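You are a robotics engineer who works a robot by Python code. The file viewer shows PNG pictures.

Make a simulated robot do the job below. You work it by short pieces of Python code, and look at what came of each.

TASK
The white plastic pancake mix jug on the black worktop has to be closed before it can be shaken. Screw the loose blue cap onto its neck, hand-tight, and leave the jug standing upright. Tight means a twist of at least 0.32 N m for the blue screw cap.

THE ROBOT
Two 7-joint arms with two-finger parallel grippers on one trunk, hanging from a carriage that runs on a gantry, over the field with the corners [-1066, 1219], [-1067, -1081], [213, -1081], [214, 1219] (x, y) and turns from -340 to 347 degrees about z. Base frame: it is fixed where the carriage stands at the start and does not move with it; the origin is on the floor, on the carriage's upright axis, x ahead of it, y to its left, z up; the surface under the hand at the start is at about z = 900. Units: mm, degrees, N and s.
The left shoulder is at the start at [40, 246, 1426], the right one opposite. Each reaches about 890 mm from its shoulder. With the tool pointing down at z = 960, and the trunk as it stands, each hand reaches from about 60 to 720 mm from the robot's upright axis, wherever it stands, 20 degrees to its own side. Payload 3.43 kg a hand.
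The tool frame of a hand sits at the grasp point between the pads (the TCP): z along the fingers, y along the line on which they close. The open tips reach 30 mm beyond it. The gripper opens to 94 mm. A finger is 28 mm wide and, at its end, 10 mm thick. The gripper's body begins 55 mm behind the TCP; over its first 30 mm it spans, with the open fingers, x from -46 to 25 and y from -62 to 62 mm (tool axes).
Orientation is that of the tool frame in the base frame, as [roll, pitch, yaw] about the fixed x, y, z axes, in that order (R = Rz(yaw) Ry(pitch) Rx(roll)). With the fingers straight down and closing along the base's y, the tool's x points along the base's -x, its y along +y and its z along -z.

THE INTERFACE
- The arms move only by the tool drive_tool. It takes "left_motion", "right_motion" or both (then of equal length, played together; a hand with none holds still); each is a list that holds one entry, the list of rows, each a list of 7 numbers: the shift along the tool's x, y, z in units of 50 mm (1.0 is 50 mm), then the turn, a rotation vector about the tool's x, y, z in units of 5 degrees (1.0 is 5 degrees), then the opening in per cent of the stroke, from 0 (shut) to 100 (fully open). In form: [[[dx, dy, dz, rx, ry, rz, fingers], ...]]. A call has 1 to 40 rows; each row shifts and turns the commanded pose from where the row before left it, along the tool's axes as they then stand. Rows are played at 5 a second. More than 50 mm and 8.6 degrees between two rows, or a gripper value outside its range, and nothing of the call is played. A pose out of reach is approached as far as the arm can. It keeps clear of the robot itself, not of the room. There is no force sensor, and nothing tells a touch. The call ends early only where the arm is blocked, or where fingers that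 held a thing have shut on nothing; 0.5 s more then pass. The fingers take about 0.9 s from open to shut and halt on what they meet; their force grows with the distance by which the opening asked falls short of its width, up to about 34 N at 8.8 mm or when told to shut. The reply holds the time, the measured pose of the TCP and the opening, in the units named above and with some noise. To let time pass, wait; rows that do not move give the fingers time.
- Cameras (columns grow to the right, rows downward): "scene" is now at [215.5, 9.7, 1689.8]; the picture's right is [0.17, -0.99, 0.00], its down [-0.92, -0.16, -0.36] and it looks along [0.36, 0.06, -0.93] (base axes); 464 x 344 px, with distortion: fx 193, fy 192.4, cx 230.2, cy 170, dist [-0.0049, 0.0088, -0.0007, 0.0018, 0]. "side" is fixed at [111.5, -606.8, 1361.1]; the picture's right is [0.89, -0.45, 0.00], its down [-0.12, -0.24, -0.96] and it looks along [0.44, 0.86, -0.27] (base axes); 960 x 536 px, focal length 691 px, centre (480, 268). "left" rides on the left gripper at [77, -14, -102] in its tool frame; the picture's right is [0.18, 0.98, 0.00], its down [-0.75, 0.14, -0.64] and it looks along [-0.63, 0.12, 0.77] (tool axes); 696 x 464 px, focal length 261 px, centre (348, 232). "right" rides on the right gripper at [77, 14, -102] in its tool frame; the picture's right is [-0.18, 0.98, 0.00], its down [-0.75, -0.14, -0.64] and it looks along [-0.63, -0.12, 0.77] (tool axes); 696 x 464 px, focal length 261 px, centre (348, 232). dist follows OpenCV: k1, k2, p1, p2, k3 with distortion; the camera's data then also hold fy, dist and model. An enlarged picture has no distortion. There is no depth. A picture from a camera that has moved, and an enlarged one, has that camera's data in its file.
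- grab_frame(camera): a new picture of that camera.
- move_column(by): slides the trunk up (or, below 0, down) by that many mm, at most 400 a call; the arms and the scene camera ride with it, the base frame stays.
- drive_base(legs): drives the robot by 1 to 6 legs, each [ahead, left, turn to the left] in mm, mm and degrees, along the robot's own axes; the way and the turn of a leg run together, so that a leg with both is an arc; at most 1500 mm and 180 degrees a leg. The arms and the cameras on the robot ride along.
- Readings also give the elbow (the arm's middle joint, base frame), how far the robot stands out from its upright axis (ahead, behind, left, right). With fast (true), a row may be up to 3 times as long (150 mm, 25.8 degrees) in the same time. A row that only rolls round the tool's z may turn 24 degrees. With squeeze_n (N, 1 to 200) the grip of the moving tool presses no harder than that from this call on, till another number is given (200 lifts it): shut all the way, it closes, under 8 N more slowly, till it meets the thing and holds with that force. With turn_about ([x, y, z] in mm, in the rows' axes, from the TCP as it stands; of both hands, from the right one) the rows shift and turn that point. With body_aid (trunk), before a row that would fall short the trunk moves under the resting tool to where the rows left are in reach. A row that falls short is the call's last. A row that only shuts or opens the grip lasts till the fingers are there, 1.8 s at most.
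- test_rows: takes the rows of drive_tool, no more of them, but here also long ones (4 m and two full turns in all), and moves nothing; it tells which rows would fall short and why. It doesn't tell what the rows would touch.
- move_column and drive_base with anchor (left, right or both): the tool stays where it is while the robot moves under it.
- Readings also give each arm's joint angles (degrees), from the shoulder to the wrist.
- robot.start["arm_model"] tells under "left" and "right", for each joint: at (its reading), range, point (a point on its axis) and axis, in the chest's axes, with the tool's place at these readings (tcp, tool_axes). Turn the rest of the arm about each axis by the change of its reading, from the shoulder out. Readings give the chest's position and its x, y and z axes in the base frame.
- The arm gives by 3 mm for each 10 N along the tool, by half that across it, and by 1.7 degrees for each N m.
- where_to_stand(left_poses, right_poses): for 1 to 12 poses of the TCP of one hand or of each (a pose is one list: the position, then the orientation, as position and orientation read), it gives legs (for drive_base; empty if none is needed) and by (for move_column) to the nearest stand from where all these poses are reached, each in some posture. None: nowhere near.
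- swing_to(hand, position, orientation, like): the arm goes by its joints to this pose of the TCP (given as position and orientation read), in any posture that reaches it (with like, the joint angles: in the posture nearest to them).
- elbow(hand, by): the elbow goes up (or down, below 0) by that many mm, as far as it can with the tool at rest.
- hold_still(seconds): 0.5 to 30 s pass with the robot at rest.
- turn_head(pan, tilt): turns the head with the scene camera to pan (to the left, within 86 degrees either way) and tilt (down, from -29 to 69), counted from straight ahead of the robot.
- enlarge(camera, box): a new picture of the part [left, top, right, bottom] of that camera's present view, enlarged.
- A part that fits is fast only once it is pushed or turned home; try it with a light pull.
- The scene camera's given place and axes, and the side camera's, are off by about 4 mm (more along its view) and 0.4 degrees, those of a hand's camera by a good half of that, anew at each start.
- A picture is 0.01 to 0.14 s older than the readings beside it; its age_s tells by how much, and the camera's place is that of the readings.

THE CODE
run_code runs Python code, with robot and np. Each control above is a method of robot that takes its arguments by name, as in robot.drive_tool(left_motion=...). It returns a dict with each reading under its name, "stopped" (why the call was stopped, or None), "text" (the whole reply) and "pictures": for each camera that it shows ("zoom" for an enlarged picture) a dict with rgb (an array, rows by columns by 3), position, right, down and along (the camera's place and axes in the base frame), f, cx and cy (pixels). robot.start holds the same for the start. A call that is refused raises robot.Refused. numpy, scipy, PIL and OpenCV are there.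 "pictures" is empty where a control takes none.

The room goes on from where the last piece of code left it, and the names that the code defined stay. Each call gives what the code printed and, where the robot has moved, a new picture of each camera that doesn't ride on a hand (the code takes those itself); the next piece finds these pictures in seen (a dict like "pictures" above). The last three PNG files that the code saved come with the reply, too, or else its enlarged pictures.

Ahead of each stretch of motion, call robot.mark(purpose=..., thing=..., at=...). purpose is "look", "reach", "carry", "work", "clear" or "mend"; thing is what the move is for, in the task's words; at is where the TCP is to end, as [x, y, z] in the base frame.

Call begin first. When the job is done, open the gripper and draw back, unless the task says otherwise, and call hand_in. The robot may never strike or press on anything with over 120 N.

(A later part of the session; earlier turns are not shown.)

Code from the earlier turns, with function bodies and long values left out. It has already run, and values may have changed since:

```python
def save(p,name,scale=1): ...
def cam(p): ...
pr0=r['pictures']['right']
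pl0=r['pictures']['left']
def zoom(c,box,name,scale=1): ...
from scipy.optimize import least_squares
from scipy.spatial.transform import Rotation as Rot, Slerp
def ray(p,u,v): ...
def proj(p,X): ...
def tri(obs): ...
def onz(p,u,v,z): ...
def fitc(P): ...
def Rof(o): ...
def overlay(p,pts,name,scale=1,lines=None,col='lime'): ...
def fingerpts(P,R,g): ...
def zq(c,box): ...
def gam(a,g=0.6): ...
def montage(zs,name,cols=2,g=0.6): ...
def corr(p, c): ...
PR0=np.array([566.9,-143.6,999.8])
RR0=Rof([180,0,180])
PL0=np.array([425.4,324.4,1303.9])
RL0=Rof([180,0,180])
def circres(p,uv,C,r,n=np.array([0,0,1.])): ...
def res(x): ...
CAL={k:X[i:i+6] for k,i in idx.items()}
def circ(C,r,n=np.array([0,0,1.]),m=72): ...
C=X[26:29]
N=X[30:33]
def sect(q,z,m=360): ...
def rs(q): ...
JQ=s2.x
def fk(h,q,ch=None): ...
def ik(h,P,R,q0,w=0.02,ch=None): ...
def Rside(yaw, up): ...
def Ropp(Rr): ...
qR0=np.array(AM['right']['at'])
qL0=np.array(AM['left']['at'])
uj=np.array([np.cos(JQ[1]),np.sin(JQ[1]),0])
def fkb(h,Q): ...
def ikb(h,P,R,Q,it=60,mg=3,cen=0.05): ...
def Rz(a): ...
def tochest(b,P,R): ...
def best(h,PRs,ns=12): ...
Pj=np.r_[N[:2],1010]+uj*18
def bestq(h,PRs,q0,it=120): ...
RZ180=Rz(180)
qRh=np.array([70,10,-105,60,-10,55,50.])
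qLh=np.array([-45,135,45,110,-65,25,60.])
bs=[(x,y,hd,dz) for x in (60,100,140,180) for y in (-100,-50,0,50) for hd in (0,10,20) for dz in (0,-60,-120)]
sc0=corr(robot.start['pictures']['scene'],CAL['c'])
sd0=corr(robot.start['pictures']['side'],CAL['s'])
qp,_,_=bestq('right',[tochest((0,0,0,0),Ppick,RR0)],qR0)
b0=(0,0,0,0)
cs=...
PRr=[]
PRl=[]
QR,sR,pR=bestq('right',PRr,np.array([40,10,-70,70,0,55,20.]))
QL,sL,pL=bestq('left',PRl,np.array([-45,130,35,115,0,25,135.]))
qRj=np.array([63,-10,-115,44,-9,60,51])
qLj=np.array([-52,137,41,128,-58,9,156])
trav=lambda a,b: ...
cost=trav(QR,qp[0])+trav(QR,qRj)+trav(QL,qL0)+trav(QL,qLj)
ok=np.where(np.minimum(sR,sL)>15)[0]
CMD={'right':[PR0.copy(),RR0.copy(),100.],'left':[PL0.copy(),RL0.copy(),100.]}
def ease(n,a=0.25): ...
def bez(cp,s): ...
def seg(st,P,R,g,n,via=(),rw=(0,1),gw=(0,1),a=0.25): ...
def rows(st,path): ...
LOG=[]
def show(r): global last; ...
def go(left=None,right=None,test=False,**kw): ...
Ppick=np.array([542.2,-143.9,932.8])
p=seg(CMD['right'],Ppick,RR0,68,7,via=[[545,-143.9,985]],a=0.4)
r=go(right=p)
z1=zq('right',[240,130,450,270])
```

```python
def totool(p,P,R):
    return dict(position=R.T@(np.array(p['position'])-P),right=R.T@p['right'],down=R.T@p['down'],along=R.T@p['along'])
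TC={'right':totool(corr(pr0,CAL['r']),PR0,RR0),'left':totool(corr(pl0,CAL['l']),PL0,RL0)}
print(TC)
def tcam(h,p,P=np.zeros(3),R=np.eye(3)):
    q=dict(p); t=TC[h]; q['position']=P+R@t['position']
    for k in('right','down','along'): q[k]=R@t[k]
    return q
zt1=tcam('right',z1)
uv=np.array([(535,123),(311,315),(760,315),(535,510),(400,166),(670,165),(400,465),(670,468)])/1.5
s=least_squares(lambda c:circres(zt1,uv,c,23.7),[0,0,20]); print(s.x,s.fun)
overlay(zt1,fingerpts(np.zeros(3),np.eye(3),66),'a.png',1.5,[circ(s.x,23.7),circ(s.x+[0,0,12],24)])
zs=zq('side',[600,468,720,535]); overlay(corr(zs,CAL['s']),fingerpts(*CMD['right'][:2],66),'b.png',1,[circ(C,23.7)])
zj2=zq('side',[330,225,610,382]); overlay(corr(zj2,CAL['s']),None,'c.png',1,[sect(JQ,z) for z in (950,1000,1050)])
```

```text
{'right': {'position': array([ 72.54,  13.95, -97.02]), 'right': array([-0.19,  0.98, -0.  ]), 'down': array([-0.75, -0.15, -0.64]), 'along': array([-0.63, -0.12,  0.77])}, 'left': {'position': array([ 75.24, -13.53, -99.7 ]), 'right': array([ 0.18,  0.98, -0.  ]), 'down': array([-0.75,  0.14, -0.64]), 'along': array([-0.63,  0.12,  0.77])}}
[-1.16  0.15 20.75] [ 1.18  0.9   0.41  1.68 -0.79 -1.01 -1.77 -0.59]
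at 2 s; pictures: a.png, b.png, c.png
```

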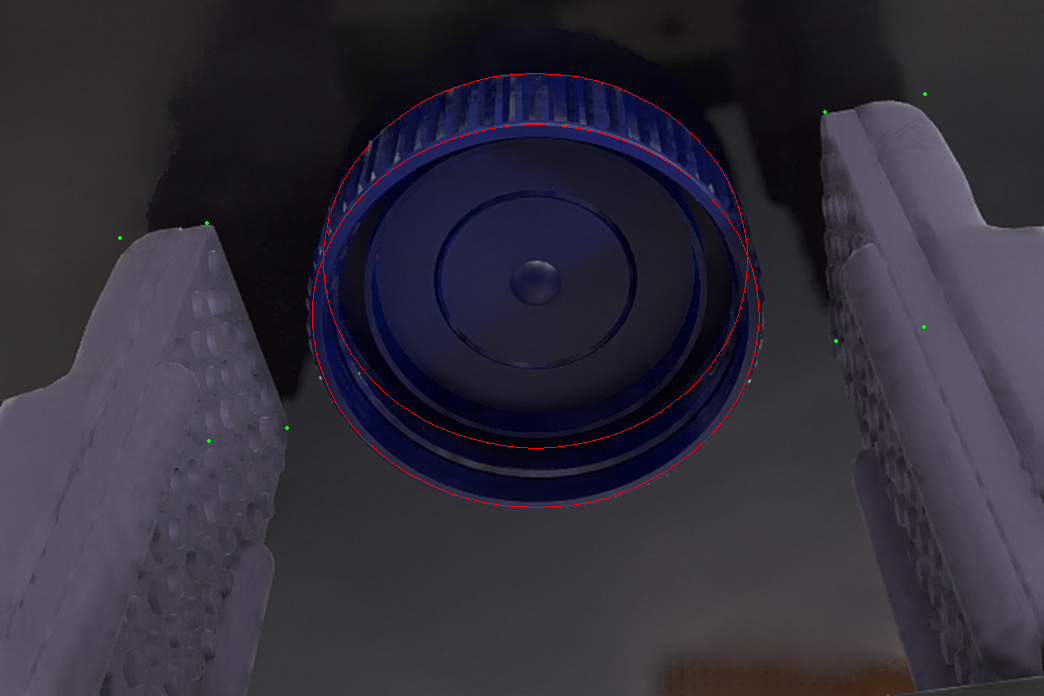

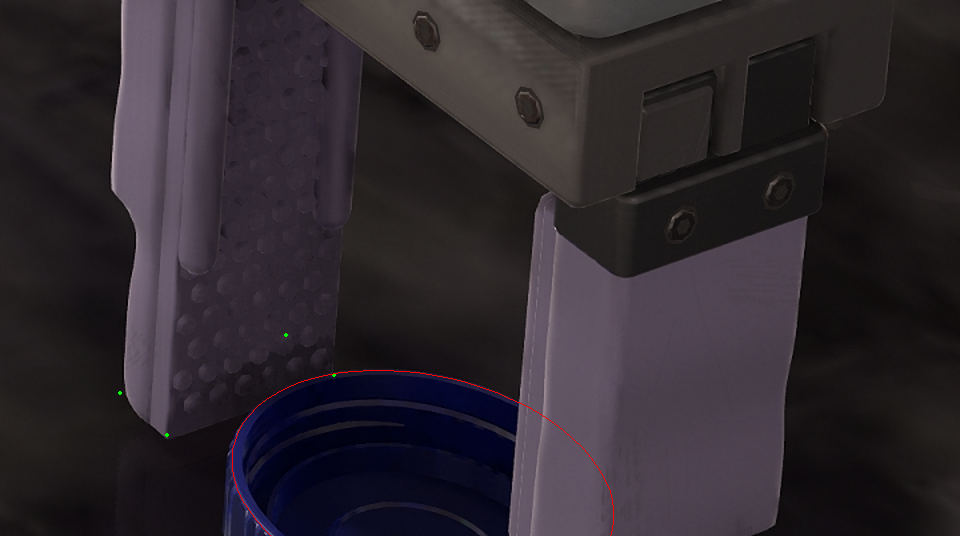

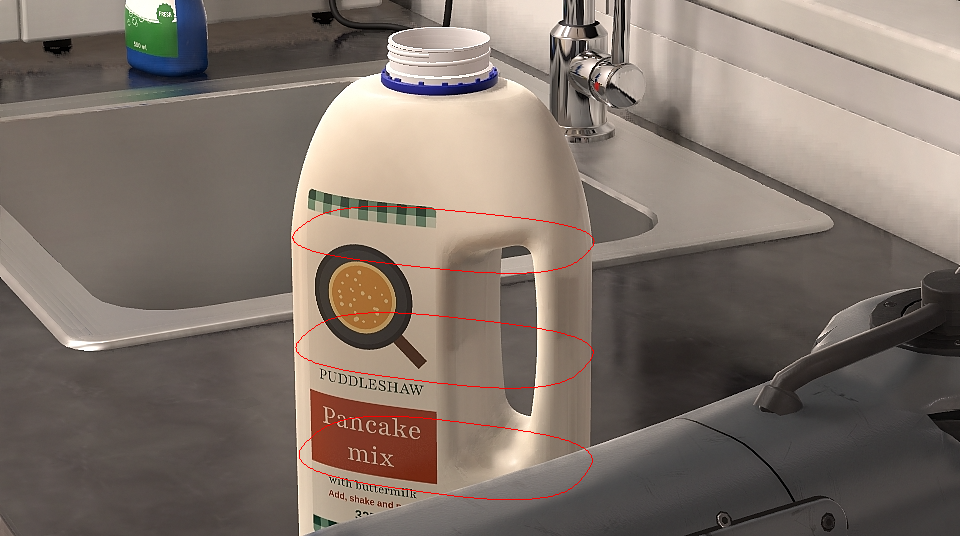

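```python
def grip(h,g,**kw):
    st=CMD[h]; return go(**{h:[[st[0],st[1],g]]},**kw)
r=grip('right',0,squeeze_n=15)
Hc=np.array([440,80,1240.]); Rr_h=Rside(95,38)@RZ180; Rl_h=Ropp(Rside(95,38))
Pr_h=Hc-Rr_h[:,2]*26.5
Pl_pre=Hc-Rl_h[:,2]*(25+45)
n=26
pR_=seg(CMD['right'],Pr_h,Rr_h,0,n,via=[[542,-144,1050],[520,0,1170]],rw=(0.08,1),a=0.2)
pL_=seg(CMD['left'],Pl_pre,Rl_h,72,n,a=0.2)
r=go(right=pR_,left=pL_,test=True); print({k:v for k,v in r.items() if k!='pictures'})
def follow(h,path,q,b=(0,0,0,0),every=3):
    q=np.array([q],float)
    for i,(P,R,g) in enumerate(path):
        p,r_=tochest(b,P,R); q,e,mg,pts=ikb(h,p[None],r_[None],q,it=12,cen=0.05)
        if i%every==0 or i==len(path)-1: print(i,P.round(0),R[:,2],q[0].round(0),e.round(1),pts[0,3].round(0)+[0,0,1426],pts[0,5].round(0)+[0,0,1426])
    return q[0]
follow('right',pR_,last['right_joint angles']); follow('left',pL_,last['left_joint angles'])
z1=zq('right',[240,130,450,270]); overlay(tcam('right',z1),None,'a.png',1.5,[circ(s.x,23.7),circ(s.x+[0,0,12],24)])
```

```text
t 3.4 stopped None chest [0.2, -1.1, 1426.3] [-2.7, 0.2, 0.2]
left [ 424.   324.4 1303.7] [180.0, 0.0, 179.9] gap 93.8 dP [-1.4  0.  -0.2] dR [-0.  -0.  -0.1] 
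   q [-26.7, 135.2, 31.6, 117.6, -66.1, 32.5, 147.7] elbow [180.1, 474.5, 1637.6]
right [ 540.9 -143.8  932.8] [179.9, -0.2, -180.0] gap 48.1 dP [-1.3  0.1  0. ] dR [ 0.1  0.2 -0. ] 
   q [20.4, -4.0, -11.3, 74.6, 2.3, -95.4, 9.7] elbow [186.9, -214.8, 1121.3]
left 26 max step 8.579274823666626 2.3476562823377702
right 26 max step 18.606465254045432 7.111841296211551
right hand would fall short: row 8, 9, 10, 11, 12, 13, 14, 15, 16, 17, 18, 19, 20, 21, 22, 23, 24, 25 (row 8: the arm would meet the robot's body; short by 17.0 mm and 7.0 degrees; another posture of the arm reaches the last pose; with body_aid the robot looks for a place from which the rows are in reach)
{'stopped': None, 'text': "right hand would fall short: row 8, 9, 10, 11, 12, 13, 14, 15, 16, 17, 18, 19, 20, 21, 22, 23, 24, 25 (row 8: the arm would meet the robot's body; short by 17.0 mm and 7.0 degrees; another posture of the arm reaches the last pose; with body_aid the robot looks for a place from which the rows are in reach)", 'right hand would fall short': "row 8, 9, 10, 11, 12, 13, 14, 15, 16, 17, 18, 19, 20, 21, 22, 23, 24, 25 (row 8: the arm would meet the robot's body; short by 17.0 mm and 7.0 degrees; another posture of the arm reaches the last pose; with body_aid the robot looks for a place from which the rows are in reach)"}
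0 [ 542. -144.  935.] [ 0.  0. -1.] [ 21.  -4. -11.  75.   2. -96.  10.] [0.] [ 187. -216. 1121.] [ 542. -144. 1125.]
3 [ 542. -140.  967.] [ 0.03  0.03 -1.  ] [ 20.  -5. -10.  81.   2. -99.   8.] [0.] [ 182. -212. 1119.] [ 536. -146. 1157.]
6 [ 538. -124. 1013.] [ 0.24  0.3  -0.92] [ 12. -18.   6.  96.  -4. -94.  -9.] [0.] [ 140. -146. 1117.] [ 493. -180. 1189.]
9 [ 532.  -98. 1059.] [ 0.38  0.55 -0.74] [ 14. -20.  17. 107.  22. -96. -55.] [141.8] [ 144. -139. 1120.] [ 455. -288. 1217.]
12 [ 521.  -65. 1102.] [ 0.44  0.77 -0.47] [  21.  -20.   14.  101.   81. -112. -117.] [114.4] [ 181. -138. 1136.] [ 442. -284. 1205.]
15 [ 507.  -28. 1142.] [ 0.41  0.9  -0.15] [  20.  -20.   19.  107.   81. -112. -126.] [222.8] [ 176. -140. 1133.] [ 413. -318. 1210.]
18 [ 487.    8. 1177.] [0.29 0.94 0.18] [  18.  -20.   24.  114.   77. -112. -131.] [337.8] [ 168. -143. 1128.] [ 380. -351. 1221.]
21 [ 463.   40. 1206.] [0.1  0.88 0.46] [  18.  -20.   30.  123.   71. -112. -134.] [459.2] [ 164. -145. 1126.] [ 336. -385. 1247.]
24 [ 443.   58. 1223.] [-0.06  0.79  0.61] [  16.  -20.   34.  130.   69. -112. -136.] [537.8] [ 153. -147. 1121.] [ 293. -399. 1261.]
25 [ 442.   59. 1224.] [-0.07  0.79  0.62] [  15.  -20.   34.  131.   70. -112. -137.] [541.9] [ 150. -147. 1120.] [ 290. -398. 1261.]
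0 [ 425.  323. 1304.] [ 0.   -0.01 -1.  ] [-27. 135.  32. 118. -66.  33. 148.] [0.] [ 177.  474. 1639.] [ 425.  324. 1494.]
3 [ 426.  306. 1302.] [ 0.   -0.09 -1.  ] [-28. 133.  34. 118. -64.  34. 150.] [0.] [ 176.  483. 1629.] [ 425.  323. 1491.]
6 [ 428.  281. 1299.] [ 0.01 -0.21 -0.98] [-30. 129.  37. 119. -60.  34. 153.] [0.] [ 176.  497. 1612.] [ 425.  320. 1485.]
9 [ 429.  255. 1296.] [ 0.02 -0.32 -0.95] [-33. 126.  40. 119. -56.  34. 156.] [0.] [ 178.  509. 1592.] [ 425.  317. 1476.]
12 [ 430.  230. 1293.] [ 0.03 -0.44 -0.9 ] [-37. 123.  44. 120. -51.  34. 159.] [0.] [ 179.  520. 1572.] [ 425.  313. 1464.]
15 [ 432.  204. 1291.] [ 0.04 -0.54 -0.84] [-42. 120.  47. 121. -45.  33. 163.] [0.] [ 182.  528. 1553.] [ 424.  307. 1450.]
18 [ 433.  179. 1288.] [ 0.05 -0.64 -0.77] [-46. 118.  48. 122. -38.  31. 165.] [0.] [ 185.  533. 1538.] [ 424.  300. 1433.]
21 [ 434.  153. 1285.] [ 0.06 -0.73 -0.68] [-50. 118.  49. 123. -29.  30. 168.] [0.] [ 190.  535. 1525.] [ 423.  292. 1415.]
24 [ 435.  136. 1283.] [ 0.07 -0.78 -0.62] [-53. 118.  49. 124. -23.  28. 169.] [1.3] [ 195.  535. 1517.] [ 422.  285. 1401.]
25 [ 435.  135. 1283.] [ 0.07 -0.79 -0.62] [-53. 118.  49. 124. -23.  28. 169.] [1.6] [ 195.  535. 1517.] [ 422.  284. 1400.]
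at 3 s; pictures: scene, side, a.png
```

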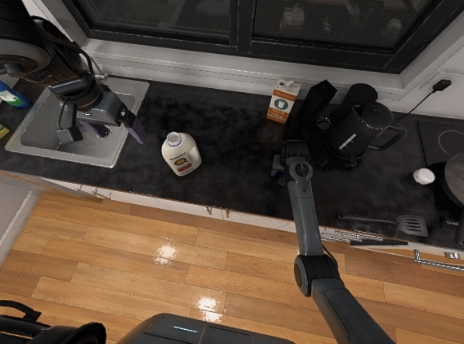

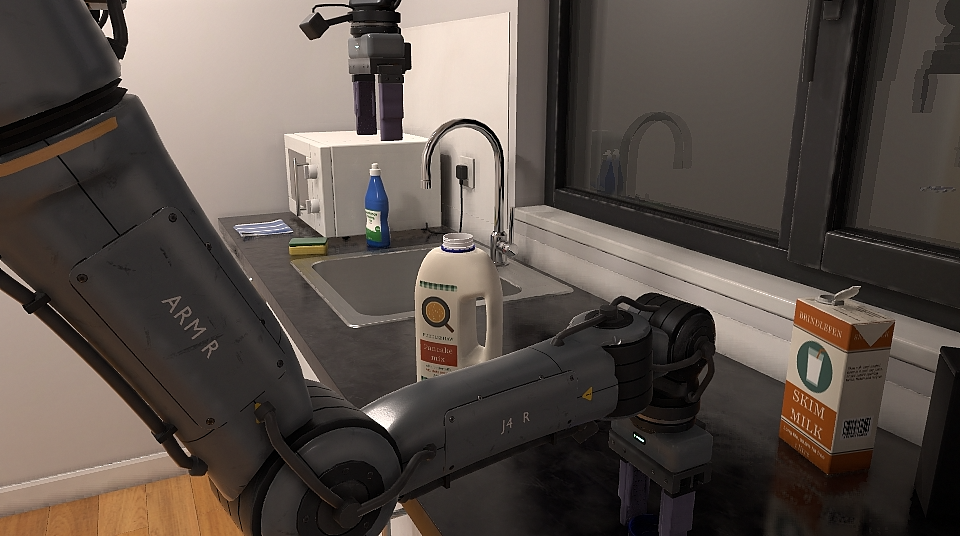

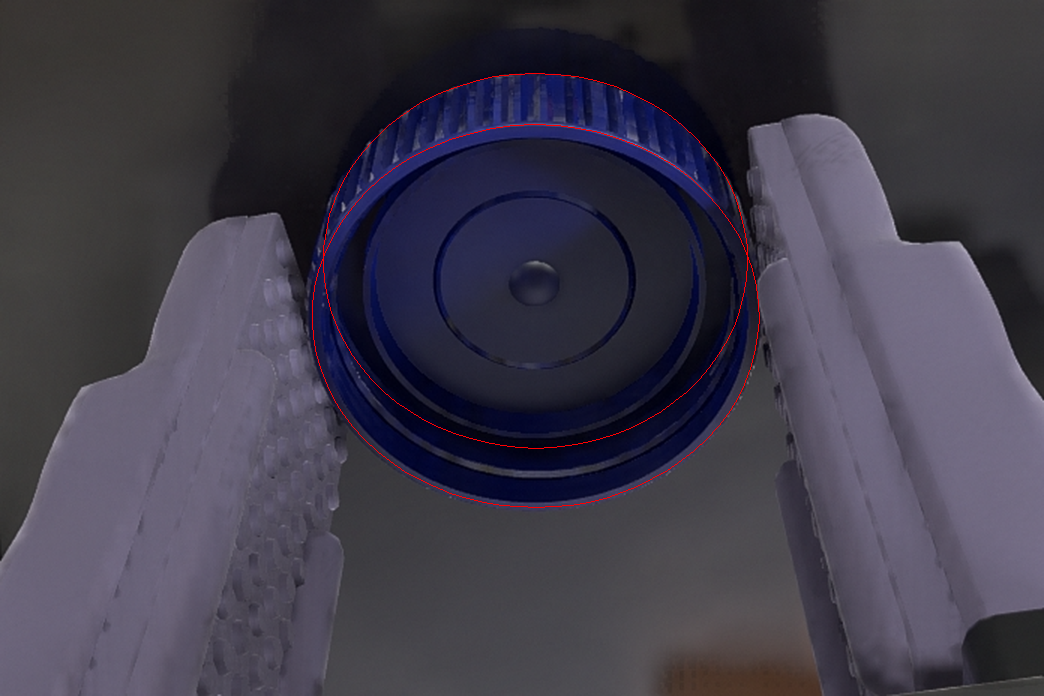

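```python
def fromchest(b,P,R):
    Z=Rz(b[2]); return Z@P+np.array([b[0],b[1],1426+b[3]]),Z@R
def jpath(h,st,qs,P,R,g,n,b=(0,0,0,0),a=0.2,gw=(0,1)):
    ss=np.linspace(0,1,400); Q=np.array([bez(qs,s) for s in ss]); p,r,pts,_=fkb(h,Q)
    PR=[fromchest(b,a_,b_) for a_,b_ in zip(p,r)]; p=np.array([x[0] for x in PR]); r=np.array([x[1] for x in PR])
    d0=st[0]-p[0]; d1=P-p[-1]; w0=Rot.from_matrix(st[1]@r[0].T).as_rotvec(); w1=Rot.from_matrix(R@r[-1].T).as_rotvec()
    p=p+np.outer(1-ss,d0)+np.outer(ss,d1); r=Rot.from_rotvec(np.outer(1-ss,w0)+np.outer(ss,w1))*Rot.from_matrix(r)
    dl=np.hypot(np.linalg.norm(np.diff(p,axis=0),axis=1)/50,np.degrees((r[:-1].inv()*r[1:]).magnitude())/8.6); L=np.r_[0,np.cumsum(dl)]; L/=L[-1]
    sl=Slerp(L,r); out=[]
    for s in ease(n,a):
        s=min(s,1); sg=np.clip((s-gw[0])/(gw[1]-gw[0]),0,1)
        out.append([np.array([np.interp(s,L,p[:,k]) for k in range(3)]),sl(s).as_matrix(),st[2]+(g-st[2])*sg])
    return out
Hc=np.array([450,90,1240.]); Rs=Rside(90,38); Rr_h=Rs@RZ180@Rz(-15); Rl_h=Ropp(Rs)@Rz(15)
print(Rr_h[:,1]@Rl_h[:,1])
Pr_h=Hc-Rr_h@np.array([-1.2,0,27]); Pl_pre=Hc-Rl_h[:,2]*(25+40)
qh,sc_,_=bestq('right',[tochest(b0,Pr_h,Rr_h)],np.array([27,17,-58,85,-8,55,30.])); print(qh,sc_)
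q0=np.array(last['right_joint angles'])
n=28
pR_=jpath('right',CMD['right'],[q0,q0+[-8,2,-2,30,0,-10,0],[5,10,-35,100,0,0,15],qh[0]],Pr_h,Rr_h,0,n)
pL_=seg(CMD['left'],Pl_pre,Rl_h,72,n,a=0.2)
r=go(right=pR_,left=pL_,test=True)
follow('right',pR_,q0,every=2); follow('left',pL_,last['left_joint angles'],every=9)
```

```text
7.109369959481916e-17
[[ 27.6   21.22 -55.15  88.11  -7.19  54.42  29.85]] [44.22]
left 28 max step 7.7800425930710695 2.2532161591822475
right 28 max step 21.73959854160145 6.880761724910985
every row is in reach
0 [ 542. -144.  938.] [ 0.01  0.   -1.  ] [ 20.  -4. -11.  76.   2. -96.  10.] [0.] [ 185. -217. 1120.] [ 540. -144. 1128.]
2 [ 547. -141.  965.] [ 0.12  0.01 -0.99] [ 18.  -3. -13.  83.   2. -95.  10.] [0.] [ 173. -222. 1114.] [ 524. -143. 1154.]
4 [ 565. -129.  992.] [ 0.32  0.04 -0.95] [ 15.  -1. -15.  90.   2. -86.  10.] [0.] [ 159. -230. 1108.] [ 504. -136. 1172.]
6 [ 587. -110. 1017.] [ 0.53  0.09 -0.85] [ 14.   0. -19.  94.   2. -75.  11.] [0.] [ 150. -239. 1104.] [ 487. -126. 1177.]
8 [ 604.  -85. 1043.] [ 0.69  0.16 -0.71] [ 13.   2. -21.  96.   2. -62.  11.] [0.] [ 143. -245. 1102.] [ 473. -115. 1177.]
10 [ 615.  -56. 1071.] [ 0.81  0.26 -0.53] [ 12.   2. -23.  97.   1. -49.  10.] [0.] [ 136. -247. 1100.] [ 462. -105. 1173.]
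12 [ 616.  -25. 1101.] [ 0.86  0.37 -0.34] [ 11.   2. -25.  97.  -2. -36.  10.] [0.] [ 131. -248. 1098.] [ 452.  -94. 1166.]
14 [ 608.    6. 1130.] [ 0.86  0.48 -0.15] [ 10.   3. -26.  97.  -5. -23.  11.] [0.] [ 127. -250. 1097.] [ 444.  -85. 1158.]
16 [ 591.   35. 1157.] [0.81 0.59 0.05] [ 10.   4. -27.  96.  -9.  -9.  11.] [0.] [ 127. -255. 1097.] [ 438.  -77. 1148.]
18 [ 565.   59. 1181.] [0.69 0.68 0.23] [ 11.   5. -29.  95. -14.   4.  12.] [0.] [ 129. -261. 1098.] [ 433.  -71. 1138.]
20 [ 533.   75. 1200.] [0.53 0.75 0.38] [ 12.   7. -30.  93. -19.  18.  13.] [0.] [ 135. -269. 1100.] [ 432.  -68. 1127.]
22 [ 498.   82. 1213.] [0.34 0.79 0.51] [ 14.   9. -33.  91. -25.  31.  13.] [0.] [ 148. -281. 1105.] [ 434.  -69. 1116.]
24 [ 467.   78. 1220.] [0.14 0.8  0.59] [ 18.  11. -35.  88. -31.  43.  13.] [0.] [ 166. -295. 1114.] [ 441.  -74. 1109.]
26 [ 452.   71. 1222.] [0.02 0.79 0.61] [ 21.  13. -38.  86. -35.  51.  13.] [0.] [ 181. -306. 1122.] [ 449.  -79. 1106.]
27 [ 450.   69. 1222.] [0.   0.79 0.62] [ 21.  14. -38.  86. -35.  51.  13.] [0.] [ 183. -307. 1123.] [ 450.  -80. 1106.]
0 [ 426.  323. 1304.] [ 0.   -0.01 -1.  ] [-27. 135.  32. 118. -66.  33. 148.] [0.] [ 177.  474. 1639.] [ 425.  324. 1494.]
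9 [ 434.  263. 1296.] [ 0.03 -0.3  -0.95] [-32. 127.  39. 119. -56.  34. 149.] [0.] [ 178.  505. 1598.] [ 428.  320. 1477.]
18 [ 443.  195. 1287.] [ 0.02 -0.6  -0.8 ] [-44. 121.  45. 119. -40.  35. 150.] [0.] [ 189.  525. 1551.] [ 438.  309. 1439.]
27 [ 450.  141. 1280.] [-0.   -0.79 -0.62] [-52. 122.  45. 118. -20.  35. 151.] [0.] [ 210.  522. 1530.] [ 450.  291. 1397.]
at 3 s; pictures: scene, side
```

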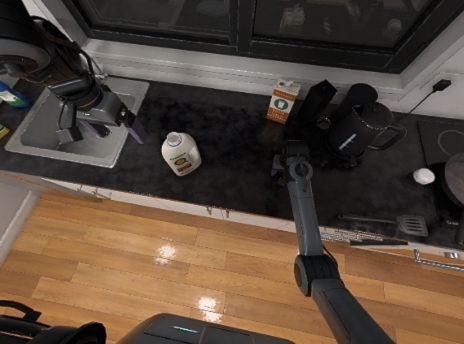

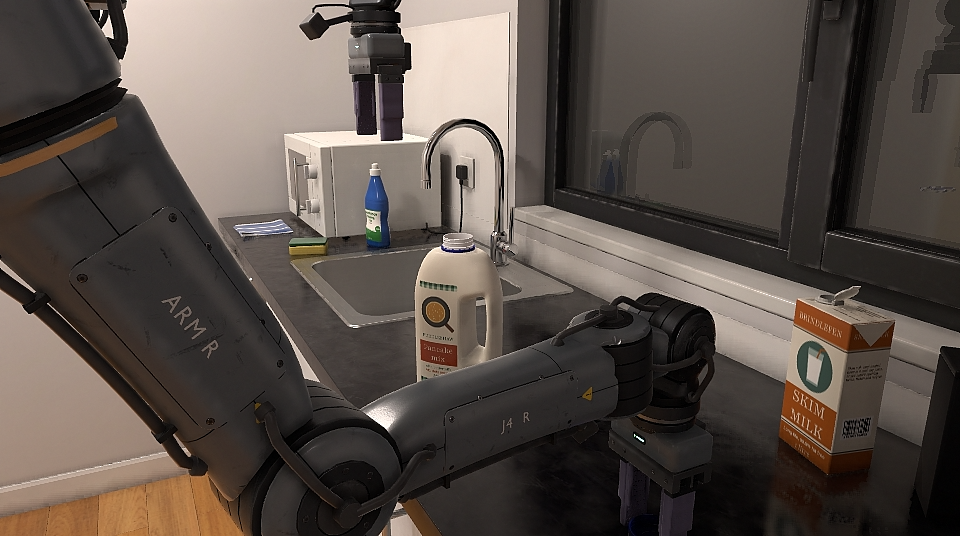

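```python
robot.mark(purpose='carry',thing='blue cap',at=Pr_h.tolist())
r=go(right=pR_,left=pL_)
zl2=zq('left',[240,100,480,260]); zr2=zq('right',[240,110,480,270])
PLc,RLc=CMD['left'][:2]; PRc,RRc=CMD['right'][:2]
capc=[PRc+circ(s.x,23.7)@RRc.T,PRc+circ(s.x+[0,0,12],24)@RRc.T]
overlay(tcam('left',zl2,PLc,RLc),fingerpts(PRc,RRc,50.5),'a.png',1.5,capc)
overlay(tcam('right',zr2,PRc,RRc),fingerpts(PLc,RLc,last['left_finger_gap']+2.3),'b.png',1.5,capc)
```

```text
t 9.4 stopped None chest [0.3, -1.1, 1426.3] [-2.7, 0.2, 0.2]
left [ 450.1  139.8 1280.5] [-129.1, 11.8, 170.7] gap 68.9 dP [ 0.1  -1.42  0.48] dR [ 0.12 -0.05  0.09] 
   q [-52.5, 121.9, 45.3, 118.0, -20.0, 34.8, 150.8] elbow [210.2, 522.5, 1529.9]
right [ 450.3   70.6 1223.3] [-18.3, 49.7, 66.5] gap 48.1 dP [-0.01  1.16  0.84] dR [-0.11  0.07 -0.  ] 
   q [20.8, 12.9, -36.7, 85.6, -37.7, 51.1, 11.8] elbow [183.6, -304.4, 1122.7]
at 9 s; pictures: scene, side, a.png, b.png
```

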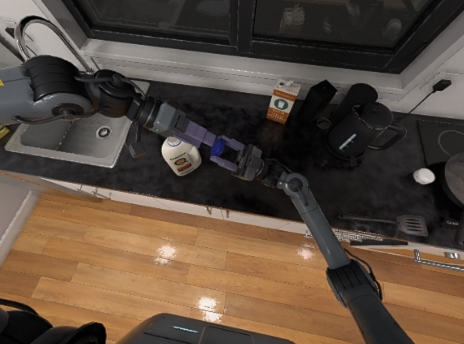

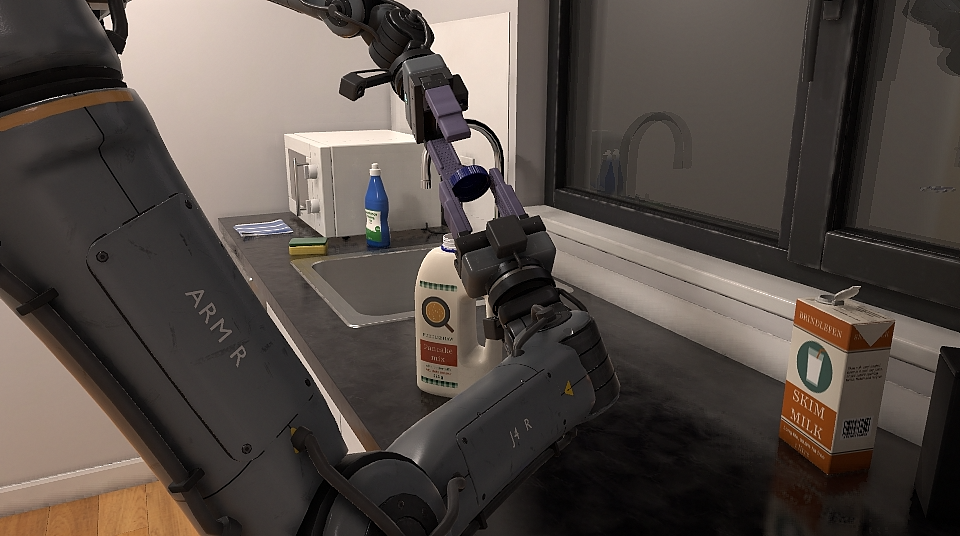

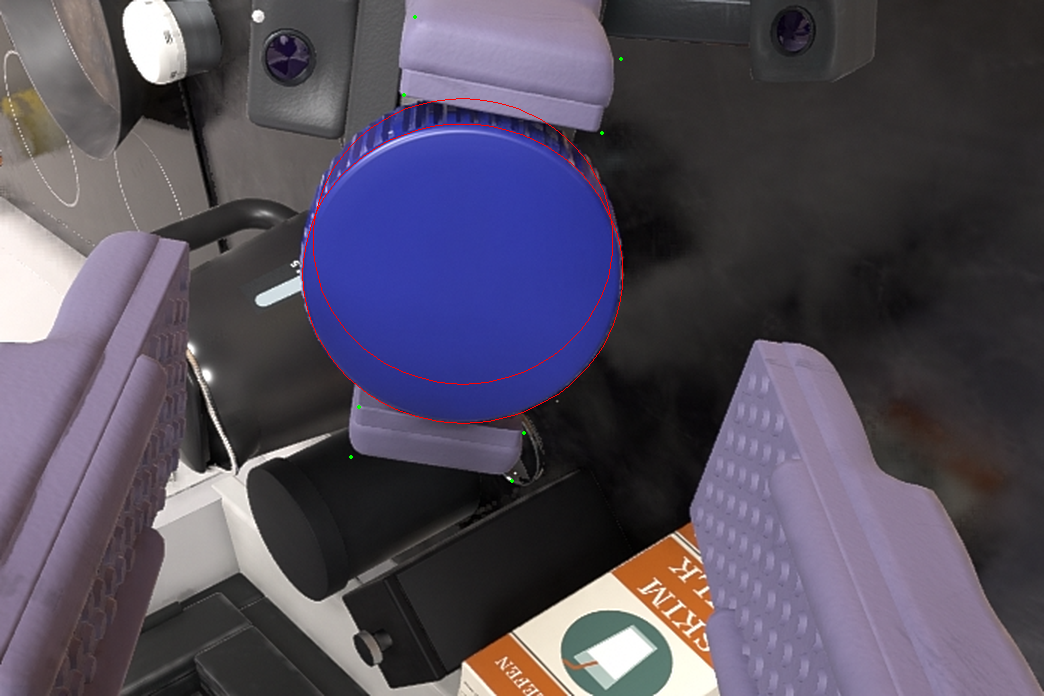

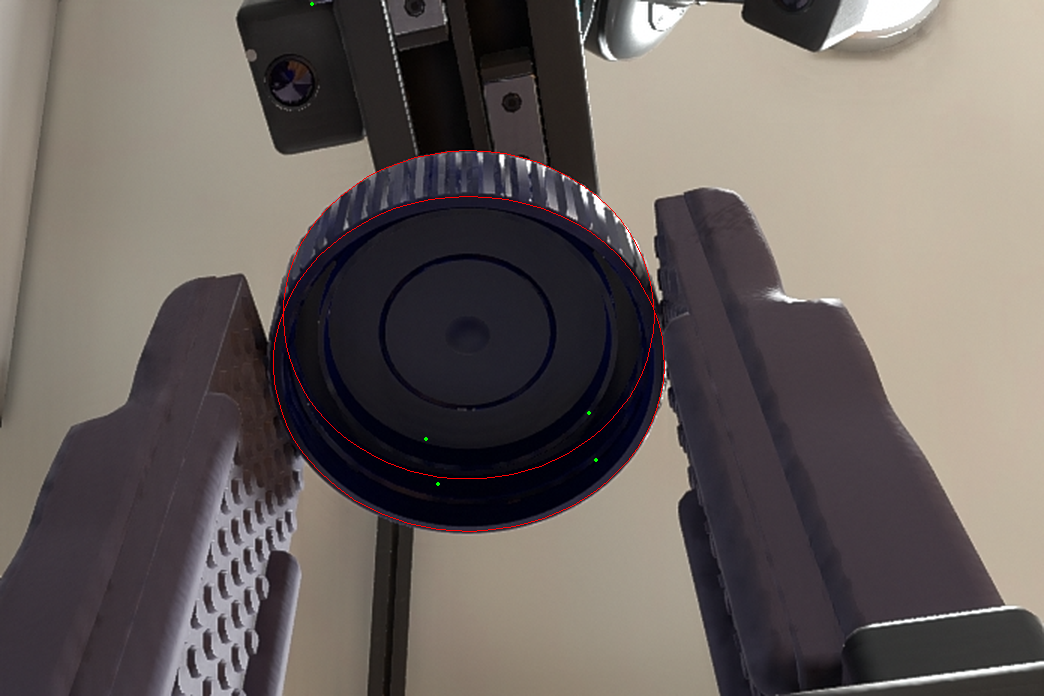

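```python
Pl_h=Hc-Rl_h[:,2]*25
robot.mark(purpose='reach',thing='blue cap',at=Pl_h.tolist())
r=go(left=seg(CMD['left'],Pl_h,Rl_h,62,5,a=0.4))
r=grip('left',0,squeeze_n=20)
zl3=zq('left',[240,120,480,280])
PLc,RLc=CMD['left'][:2]
overlay(tcam('left',zl3,PLc,RLc),fingerpts(PRc,RRc,50.5),'a.png',1.5,capc)
zs=zq('side',[400,140,550,224]); overlay(corr(zs,CAL['s']),fingerpts(PLc,RLc,50.5),'b.png',1,capc)
```

```text
t 10.7 stopped None chest [0.2, -1.1, 1426.3] [-2.7, 0.2, 0.2]
left [ 450.5  110.9 1255.2] [-129.2, 11.7, 170.5] gap 59.1 dP [ 0.5   1.2  -0.19] dR [ 0.24  0.03 -0.09] 
   q [-57.5, 126.6, 46.4, 118.0, -15.9, 29.7, 152.4] elbow [236.3, 506.2, 1523.8]
right [ 450.4   70.7 1223.2] [-18.2, 49.6, 66.6] gap 48.1 dP [0.09 1.26 0.74] dR [0.   0.09 0.02] 
   q [20.8, 12.9, -36.7, 85.6, -37.6, 51.0, 11.8] elbow [183.6, -304.4, 1122.7]
t 11.9 stopped None chest [0.2, -1.1, 1426.3] [-2.7, 0.2, 0.2]
left [ 450.4  111.1 1254.9] [-129.2, 11.7, 170.5] gap 47.4 dP [ 0.4   1.4  -0.49] dR [ 0.24  0.03 -0.09] 
   q [-57.5, 126.6, 46.4, 118.0, -15.9, 29.6, 152.3] elbow [236.3, 506.2, 1523.8]
right [ 450.4   70.6 1223.2] [-18.3, 49.6, 66.6] gap 48.1 dP [0.09 1.16 0.74] dR [-0.02  0.03  0.1 ] 
   q [20.8, 12.9, -36.7, 85.6, -37.6, 51.0, 11.8] elbow [183.6, -304.4, 1122.7]
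at 12 s; pictures: scene, side, a.png, b.png
```

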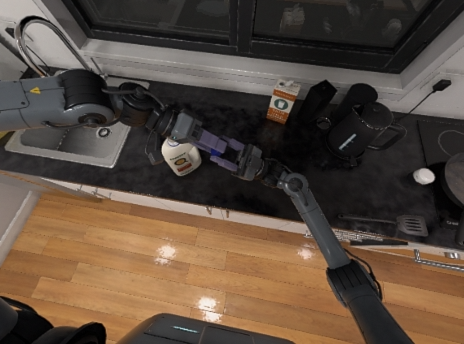

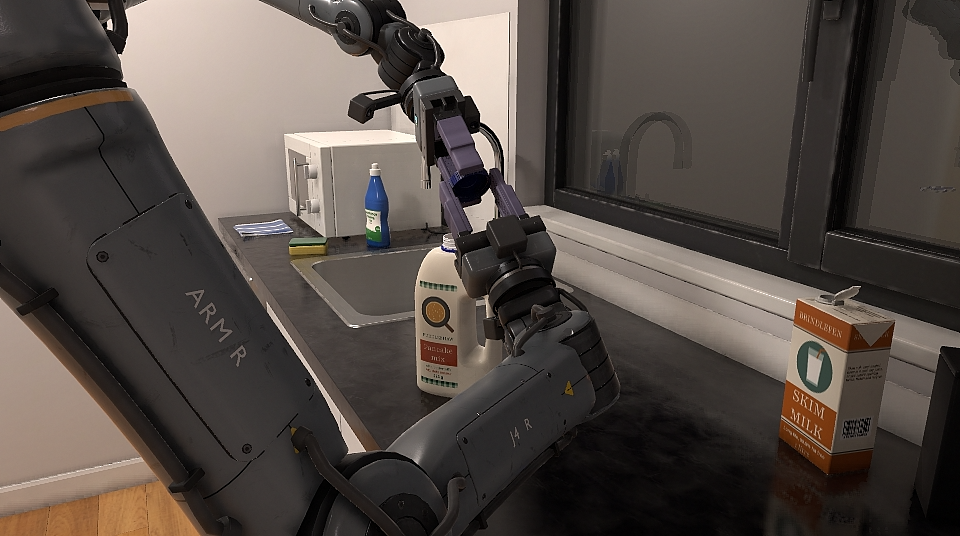

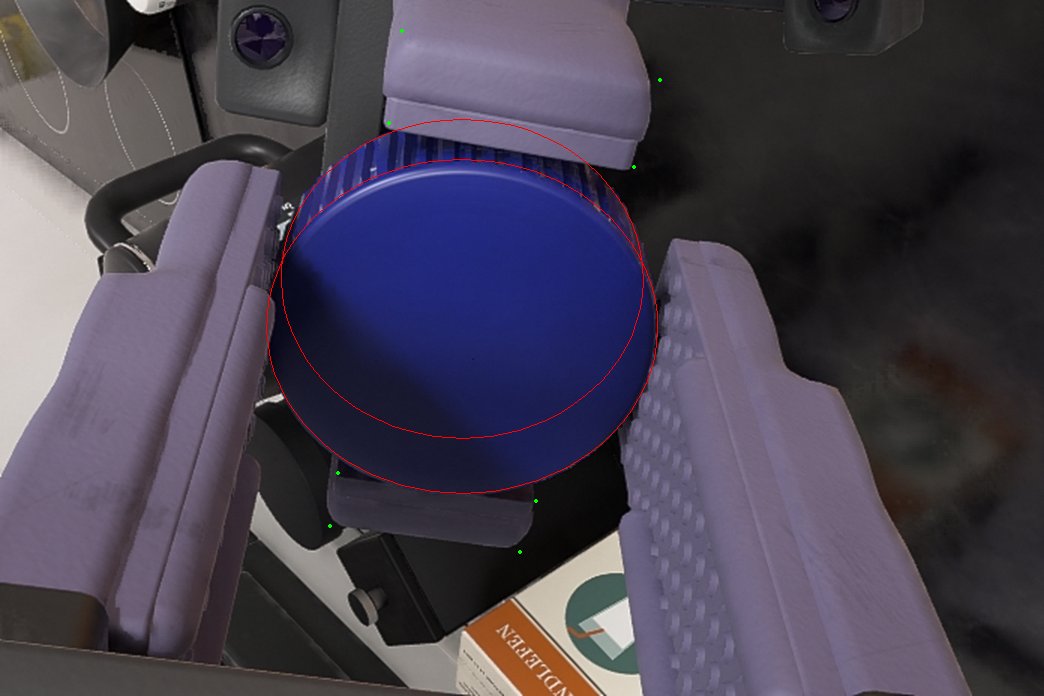

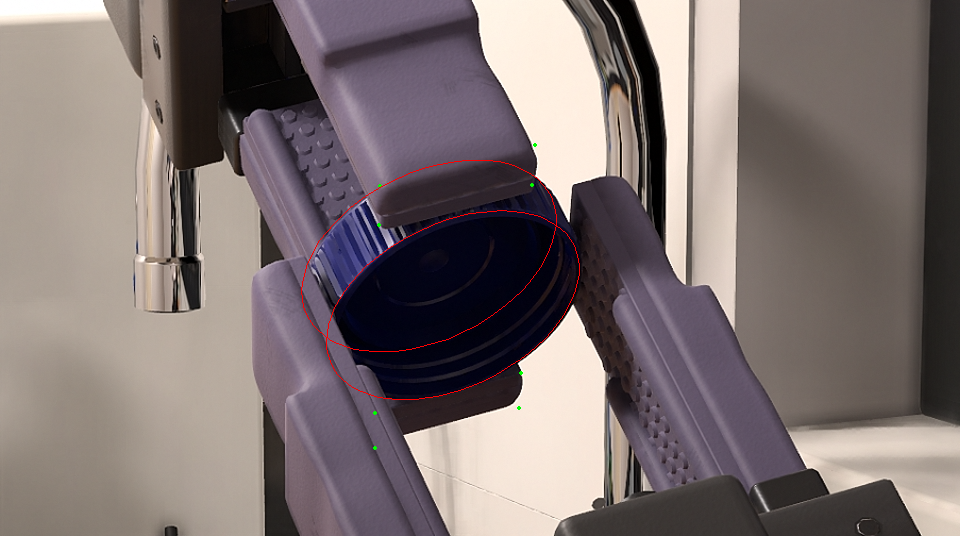

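```python
def eq(b,P,R):  # pose that, at the present stand, has the same place relative to the chest
    return fromchest(b0,*tochest(b,P,R))
Rj=Rside(134.5,-5)@RZ180; Pj=np.r_[N[:2],1028]+uj*19
for b in [(180,-50,10,0),(180,-25,10,0),(180,0,5,0),(160,0,8,0),(180,0,10,0),(190,30,0,0),(140,30,8,0),(170,-20,14,0)]:
    print('====',b)
    st=CMD['right']
    P1,R1=eq(b,Pj-Rj[:,2]*100+[0,-70,60],Rside(120,0)@RZ180); P2,R2=eq(b,Pj-Rj[:,2]*90,Rj); P3,R3=eq(b,Pj,Rj)
    pa=seg(st,P1,R1,100,14,via=[st[0]-st[1][:,2]*70]); pb=seg(pa[-1],P2,R2,100,7); pc=seg(pb[-1],P3,R3,100,6)
    Pl1,Rl1=eq(b,N+[0,0,100],Rz(b[2])@RL0); Pl2,Rl2=eq(b,N+[0,0,17],Rz(b[2])@RL0)
    la=seg(CMD['left'],Pl1,Rl1,0,14); lb=seg(la[-1],Pl2,Rl2,0,13)
    r=robot.test_rows(right_motion=rows(st,pa+pb+pc),left_motion=rows(CMD['left'],la+lb)); print(r['text'])
    follow('right',pa+pb+pc,last['right_joint angles'],every=13); follow('left',la+lb,last['left_joint angles'],every=13)
```

```text
==== (180, -50, 10, 0)
every row is in reach
0 [ 450.   67. 1221.] [-0.   0.8  0.6] [ 21.  13. -37.  86. -38.  51.  12.] [0.] [ 183. -307. 1123.] [ 451.  -84. 1106.]
13 [ 440.   81. 1097.] [-0.34  0.94  0.  ] [ 45.  18. -62.  68. -59.  45.  16.] [0.] [ 286. -323. 1204.] [ 505.  -98. 1097.]
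26 [ 395.  232. 1028.] [-0.56  0.82 -0.09] [  58.  -15. -100.   28.  -37.   70.   24.] [0.] [ 307. -127. 1251.] [ 503.   76. 1045.]
0 [ 449.  112. 1255.] [ 0.   -0.78 -0.63] [-56. 127.  45. 118. -16.  30. 153.] [0.] [ 235.  505. 1530.] [ 448.  260. 1375.]
13 [ 385.  247. 1237.] [ 0.  0. -1.] [-39. 137.  42. 130. -61.  22. 166.] [0.] [ 222.  463. 1615.] [ 385.  247. 1427.]
26 [ 385.  247. 1154.] [ 0.  0. -1.] [-53. 136.  42. 128. -58.   9. 165.] [0.] [ 262.  465. 1564.] [ 385.  247. 1344.]
==== (180, -25, 10, 0)
every row is in reach
0 [ 450.   67. 1221.] [-0.   0.8  0.6] [ 21.  13. -37.  86. -38.  51.  12.] [0.] [ 183. -307. 1123.] [ 451.  -84. 1106.]
13 [ 435.   56. 1097.] [-0.34  0.94  0.  ] [ 44.  21. -61.  71. -60.  46.  16.] [0.] [ 278. -343. 1203.] [ 500. -122. 1097.]
26 [ 391.  207. 1028.] [-0.56  0.82 -0.09] [ 57. -11. -95.  33. -48.  66.  14.] [0.] [ 314. -152. 1247.] [ 498.   51. 1045.]
0 [ 449.  112. 1255.] [ 0.   -0.78 -0.63] [-56. 127.  45. 118. -16.  30. 153.] [0.] [ 235.  505. 1530.] [ 448.  260. 1375.]
13 [ 380.  223. 1237.] [ 0.  0. -1.] [-42. 138.  48. 130. -63.  21. 169.] [5.8] [ 237.  454. 1610.] [ 380.  223. 1427.]
26 [ 380.  223. 1154.] [ 0.  0. -1.] [-58. 138.  48. 128. -61.   8. 169.] [1.4] [ 276.  456. 1552.] [ 380.  223. 1344.]
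==== (180, 0, 5, 0)
every row is in reach
0 [ 450.   67. 1221.] [-0.01  0.8   0.6 ] [ 21.  13. -37.  86. -38.  51.  12.] [0.] [ 183. -307. 1123.] [ 452.  -84. 1106.]
13 [ 427.   69. 1097.] [-0.42  0.91  0.  ] [ 49.  19. -67.  67. -61.  51.  14.] [0.] [ 296. -327. 1217.] [ 507. -103. 1097.]
26 [ 369.  216. 1028.] [-0.63  0.77 -0.09] [  58.  -13. -100.   33.  -45.   70.   17.] [0.] [ 312. -140. 1252.] [ 490.   70. 1045.]
0 [ 448.  112. 1255.] [ 0.   -0.78 -0.63] [-56. 127.  45. 118. -16.  30. 153.] [0.] [ 235.  505. 1530.] [ 448.  260. 1375.]
13 [ 357.  230. 1237.] [-0.  0. -1.] [-41. 135.  48. 135. -64.  20. 169.] [10.8] [ 224.  469. 1605.] [ 357.  230. 1427.]
26 [ 357.  230. 1154.] [-0.  0. -1.] [-58. 134.  50. 133. -64.   5. 169.] [5.2] [ 266.  473. 1541.] [ 357.  230. 1344.]
==== (160, 0, 8, 0)
every row is in reach
0 [ 450.   67. 1221.] [-0.01  0.8   0.6 ] [ 21.  13. -37.  86. -38.  51.  12.] [0.] [ 183. -307. 1123.] [ 451.  -84. 1106.]
13 [ 450.   44. 1097.] [-0.37  0.93  0.  ] [ 49.  21. -66.  65. -61.  52.  14.] [0.] [ 296. -339. 1223.] [ 521. -132. 1097.]
26 [ 400.  193. 1028.] [-0.59  0.8  -0.09] [  59.  -11. -100.   32.  -43.   72.   18.] [0.] [ 318. -154. 1254.] [ 513.   41. 1045.]
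0 [ 449.  112. 1255.] [ 0.   -0.78 -0.63] [-56. 127.  45. 118. -16.  30. 153.] [0.] [ 235.  505. 1530.] [ 448.  259. 1375.]
13 [ 389.  208. 1237.] [ 0. -0. -1.] [-46. 140.  52. 128. -64.  21. 169.] [8.8] [ 251.  446. 1603.] [ 389.  208. 1427.]
26 [ 389.  208. 1154.] [-0.  0. -1.] [-62. 139.  54. 126. -64.   8. 169.] [3.5] [ 288.  450. 1539.] [ 389.  208. 1344.]
==== (180, 0, 10, 0)
every row is in reach
0 [ 450.   67. 1221.] [-0.   0.8  0.6] [ 21.  13. -37.  86. -38.  51.  12.] [0.] [ 183. -307. 1123.] [ 451.  -84. 1106.]
13 [ 431.   32. 1097.] [-0.34  0.94  0.  ] [ 43.  25. -60.  73. -60.  47.  16.] [0.] [ 271. -363. 1205.] [ 496. -147. 1097.]
26 [ 387.  183. 1028.] [-0.56  0.82 -0.09] [ 56.  -5. -90.  39. -54.  61.   9.] [0.] [ 317. -183. 1239.] [ 494.   27. 1045.]
0 [ 449.  111. 1255.] [ 0.   -0.78 -0.63] [-56. 127.  45. 118. -16.  30. 153.] [0.] [ 235.  505. 1530.] [ 448.  259. 1375.]
13 [ 376.  198. 1237.] [ 0.  0. -1.] [-50. 138.  58. 130. -68.  20. 169.] [17.9] [ 258.  451. 1588.] [ 376.  198. 1427.]
26 [ 376.  198. 1154.] [ 0.  0. -1.] [-63. 139.  57. 128. -66.   6. 169.] [14.7] [ 291.  449. 1535.] [ 377.  198. 1348.]
==== (190, 30, 0, 0)
left hand would fall short: row 13 (row 13: joint 1, 5, 7 at its end (1 is at the shoulder); short by 5.0 mm and 2.0 degrees; another posture of the arm reaches the last pose; with body_aid the robot looks for a place from which the rows are in reach)
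0 [ 450.   67. 1221.] [-0.01  0.8   0.6 ] [ 21.  13. -37.  86. -38.  51.  12.] [0.] [ 184. -307. 1124.] [ 452.  -84. 1106.]
13 [ 409.   76. 1097.] [-0.5   0.87  0.  ] [ 52.  17. -72.  66. -62.  54.  13.] [0.] [ 306. -317. 1227.] [ 504.  -89. 1097.]
26 [ 339.  217. 1028.] [-0.7   0.71 -0.09] [  59.  -13. -103.   37.  -47.   70.   15.] [0.] [ 312. -139. 1252.] [ 472.   82. 1045.]
0 [ 448.  112. 1255.] [ 0.   -0.78 -0.63] [-56. 126.  45. 119. -16.  29. 153.] [0.] [ 234.  506. 1530.] [ 447.  260. 1375.]
13 [ 326.  230. 1237.] [ 0. -0. -1.] [-41. 132.  51. 141. -66.  20. 169.] [24.] [ 215.  483. 1597.] [ 327.  231. 1428.]
26 [ 326.  230. 1154.] [ 0.  0. -1.] [-61. 130.  55. 139. -68.   3. 169.] [17.5] [ 258.  488. 1525.] [ 326.  231. 1344.]
==== (140, 30, 8, 0)
every row is in reach
0 [ 450.   67. 1221.] [-0.01  0.8   0.6 ] [ 21.  13. -37.  86. -38.  51.  12.] [0.] [ 183. -307. 1123.] [ 451.  -84. 1106.]
13 [ 465.   11. 1097.] [-0.37  0.93  0.  ] [ 53.  23. -70.  62. -62.  58.  12.] [0.] [ 305. -350. 1239.] [ 536. -165. 1097.]
26 [ 416.  161. 1028.] [-0.59  0.8  -0.09] [  61.   -7. -102.   33.  -44.   75.   17.] [0.] [ 326. -174. 1257.] [ 528.    9. 1045.]
0 [ 449.  111. 1255.] [ 0.   -0.78 -0.63] [-56. 127.  46. 118. -16.  30. 153.] [0.] [ 236.  504. 1530.] [ 449.  259. 1375.]
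13 [ 404.  176. 1237.] [ 0. -0. -1.] [-54. 143.  61. 123. -70.  20. 169.] [13.5] [ 281.  428. 1582.] [ 404.  176. 1427.]
26 [ 404.  176. 1154.] [-0.  0. -1.] [-63. 144.  57. 122. -64.   9. 169.] [15.2] [ 306.  424. 1542.] [ 406.  179. 1352.]
==== (170, -20, 14, 0)
every row is in reach
0 [ 450.   67. 1221.] [-0.    0.8   0.61] [ 21.  13. -37.  86. -38.  51.  12.] [0.] [ 182. -307. 1123.] [ 451.  -84. 1106.]
13 [ 447.   18. 1097.] [-0.28  0.96 -0.  ] [ 41.  26. -57.  74. -59.  46.  17.] [0.] [ 262. -371. 1201.] [ 499. -164. 1097.]
26 [ 413.  172. 1028.] [-0.51  0.86 -0.09] [ 56.  -5. -88.  37. -54.  61.  10.] [0.] [ 319. -188. 1240.] [ 509.    9. 1045.]
0 [ 449.  111. 1255.] [ 0.   -0.78 -0.63] [-56. 127.  46. 118. -16.  30. 153.] [0.] [ 236.  504. 1530.] [ 449.  259. 1375.]
13 [ 403.  188. 1237.] [ 0. -0. -1.] [-50. 143.  56. 124. -66.  21. 169.] [10.2] [ 270.  432. 1594.] [ 403.  188. 1427.]
26 [ 403.  188. 1154.] [-0.  0. -1.] [-63. 143.  56. 123. -64.   9. 169.] [7.6] [ 302.  431. 1540.] [ 404.  188. 1347.]
at 12 s; pictures: scene, side
```

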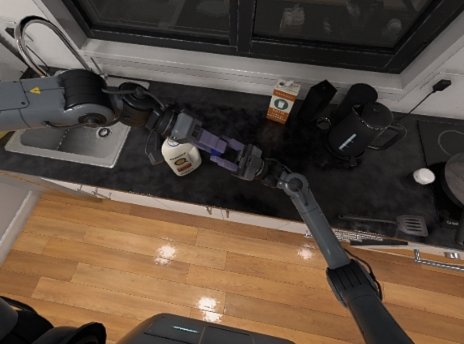

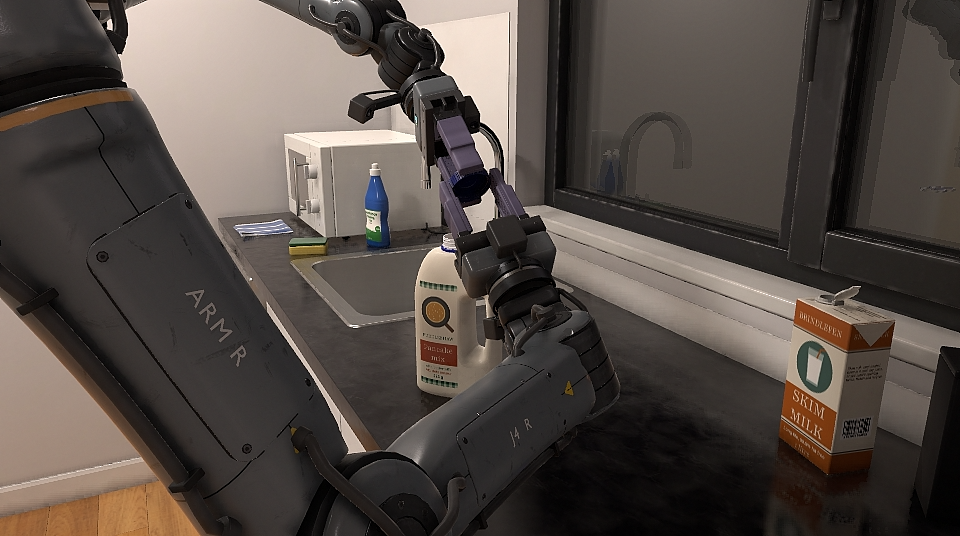

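```python
b=(178,-45,10,0)
P1,R1=eq(b,Pj-Rj[:,2]*100+[0,-70,60],Rside(120,0)@RZ180)
Pl1,Rl1=eq(b,N+[0,0,105],Rz(b[2])@RL0)
robot.mark(purpose='clear',thing='blue cap',at=P1.tolist())
r=grip('right',68)
assert abs(r['left_finger_gap']-47.4)<1.5 and r['right_finger_gap']>58
st=CMD['right']
pa=seg(st,P1,R1,100,13,via=[st[0]-st[1][:,2]*70],rw=(0.1,1),gw=(0,0.6))
la=seg(CMD['left'],Pl1,Rl1,0,13,via=[CMD['left'][0]-CMD['left'][1][:,2]*60],rw=(0.1,1))
t=go(left=la,right=pa,test=True)
assert t['text'].startswith('every')
robot.mark(purpose='carry',thing='blue cap',at=Pl1.tolist())
r=go(left=la,right=pa)
zl4=zq('left',[250,130,445,260])
overlay(tcam('left',zl4),fingerpts(np.zeros(3),np.eye(3),50),'a.png',1.5,[circ([0,0,31.25],23.7),circ([0,0,19.25],24)])
u,v=proj(sd0,Pl1-[0,0,25])[0]; print(u,v)
zs4=zq('side',[int(u-60),int(v-34),int(u+60),int(v+33)]); overlay(corr(zs4,CAL['s']),fingerpts(Pl1,Rl1,50),'b.png',1,[circ(Pl1-[0,0,31.25],23.7),circ(Pl1-[0,0,19.25],24)])
```

```text
t 12.7 stopped None chest [0.2, -1.1, 1426.3] [-2.7, 0.2, 0.2]
left [ 450.4  111.  1255. ] [-129.2, 11.7, 170.5] gap 47.4 dP [ 0.4   1.3  -0.39] dR [ 0.24  0.03 -0.09] 
   q [-57.5, 126.6, 46.4, 118.0, -15.9, 29.6, 152.3] elbow [236.3, 506.2, 1523.8]
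right [ 450.4   70.6 1223.2] [-18.3, 49.6, 66.6] gap 64.2 dP [0.09 1.16 0.74] dR [-0.02  0.03  0.1 ] 
   q [20.8, 12.9, -36.7, 85.6, -37.6, 51.0, 11.8] elbow [183.6, -304.4, 1122.7]
left 13 max step 18.45479244667899 5.618068239395104
right 13 max step 15.889013861785129 4.929327819540916
every row is in reach
t 15.8 stopped None chest [0.2, -1.1, 1426.1] [-2.7, 0.2, 0.2]
left [ 386.2  242.7 1241.3] [180.0, 0.0, -180.0] gap 47.4 dP [ 0.38  0.52 -0.93] dR [0. 0. 0.] 
   q [-41.5, 135.5, 46.9, 129.1, -65.2, 21.6, 166.5] elbow [226.4, 466.5, 1603.4]
right [ 440.6   75.  1096.9] [-163.9, 89.8, -53.9] gap 94.1 dP [-0.24 -0.48  0.18] dR [-0.16 -0.12  0.  ] 
   q [45.3, 18.2, -61.2, 68.0, -59.4, 45.2, 15.9] elbow [284.7, -326.9, 1204.0]
372.06461097659695 188.9820418997614
at 16 s; pictures: scene, side, a.png, b.png
```

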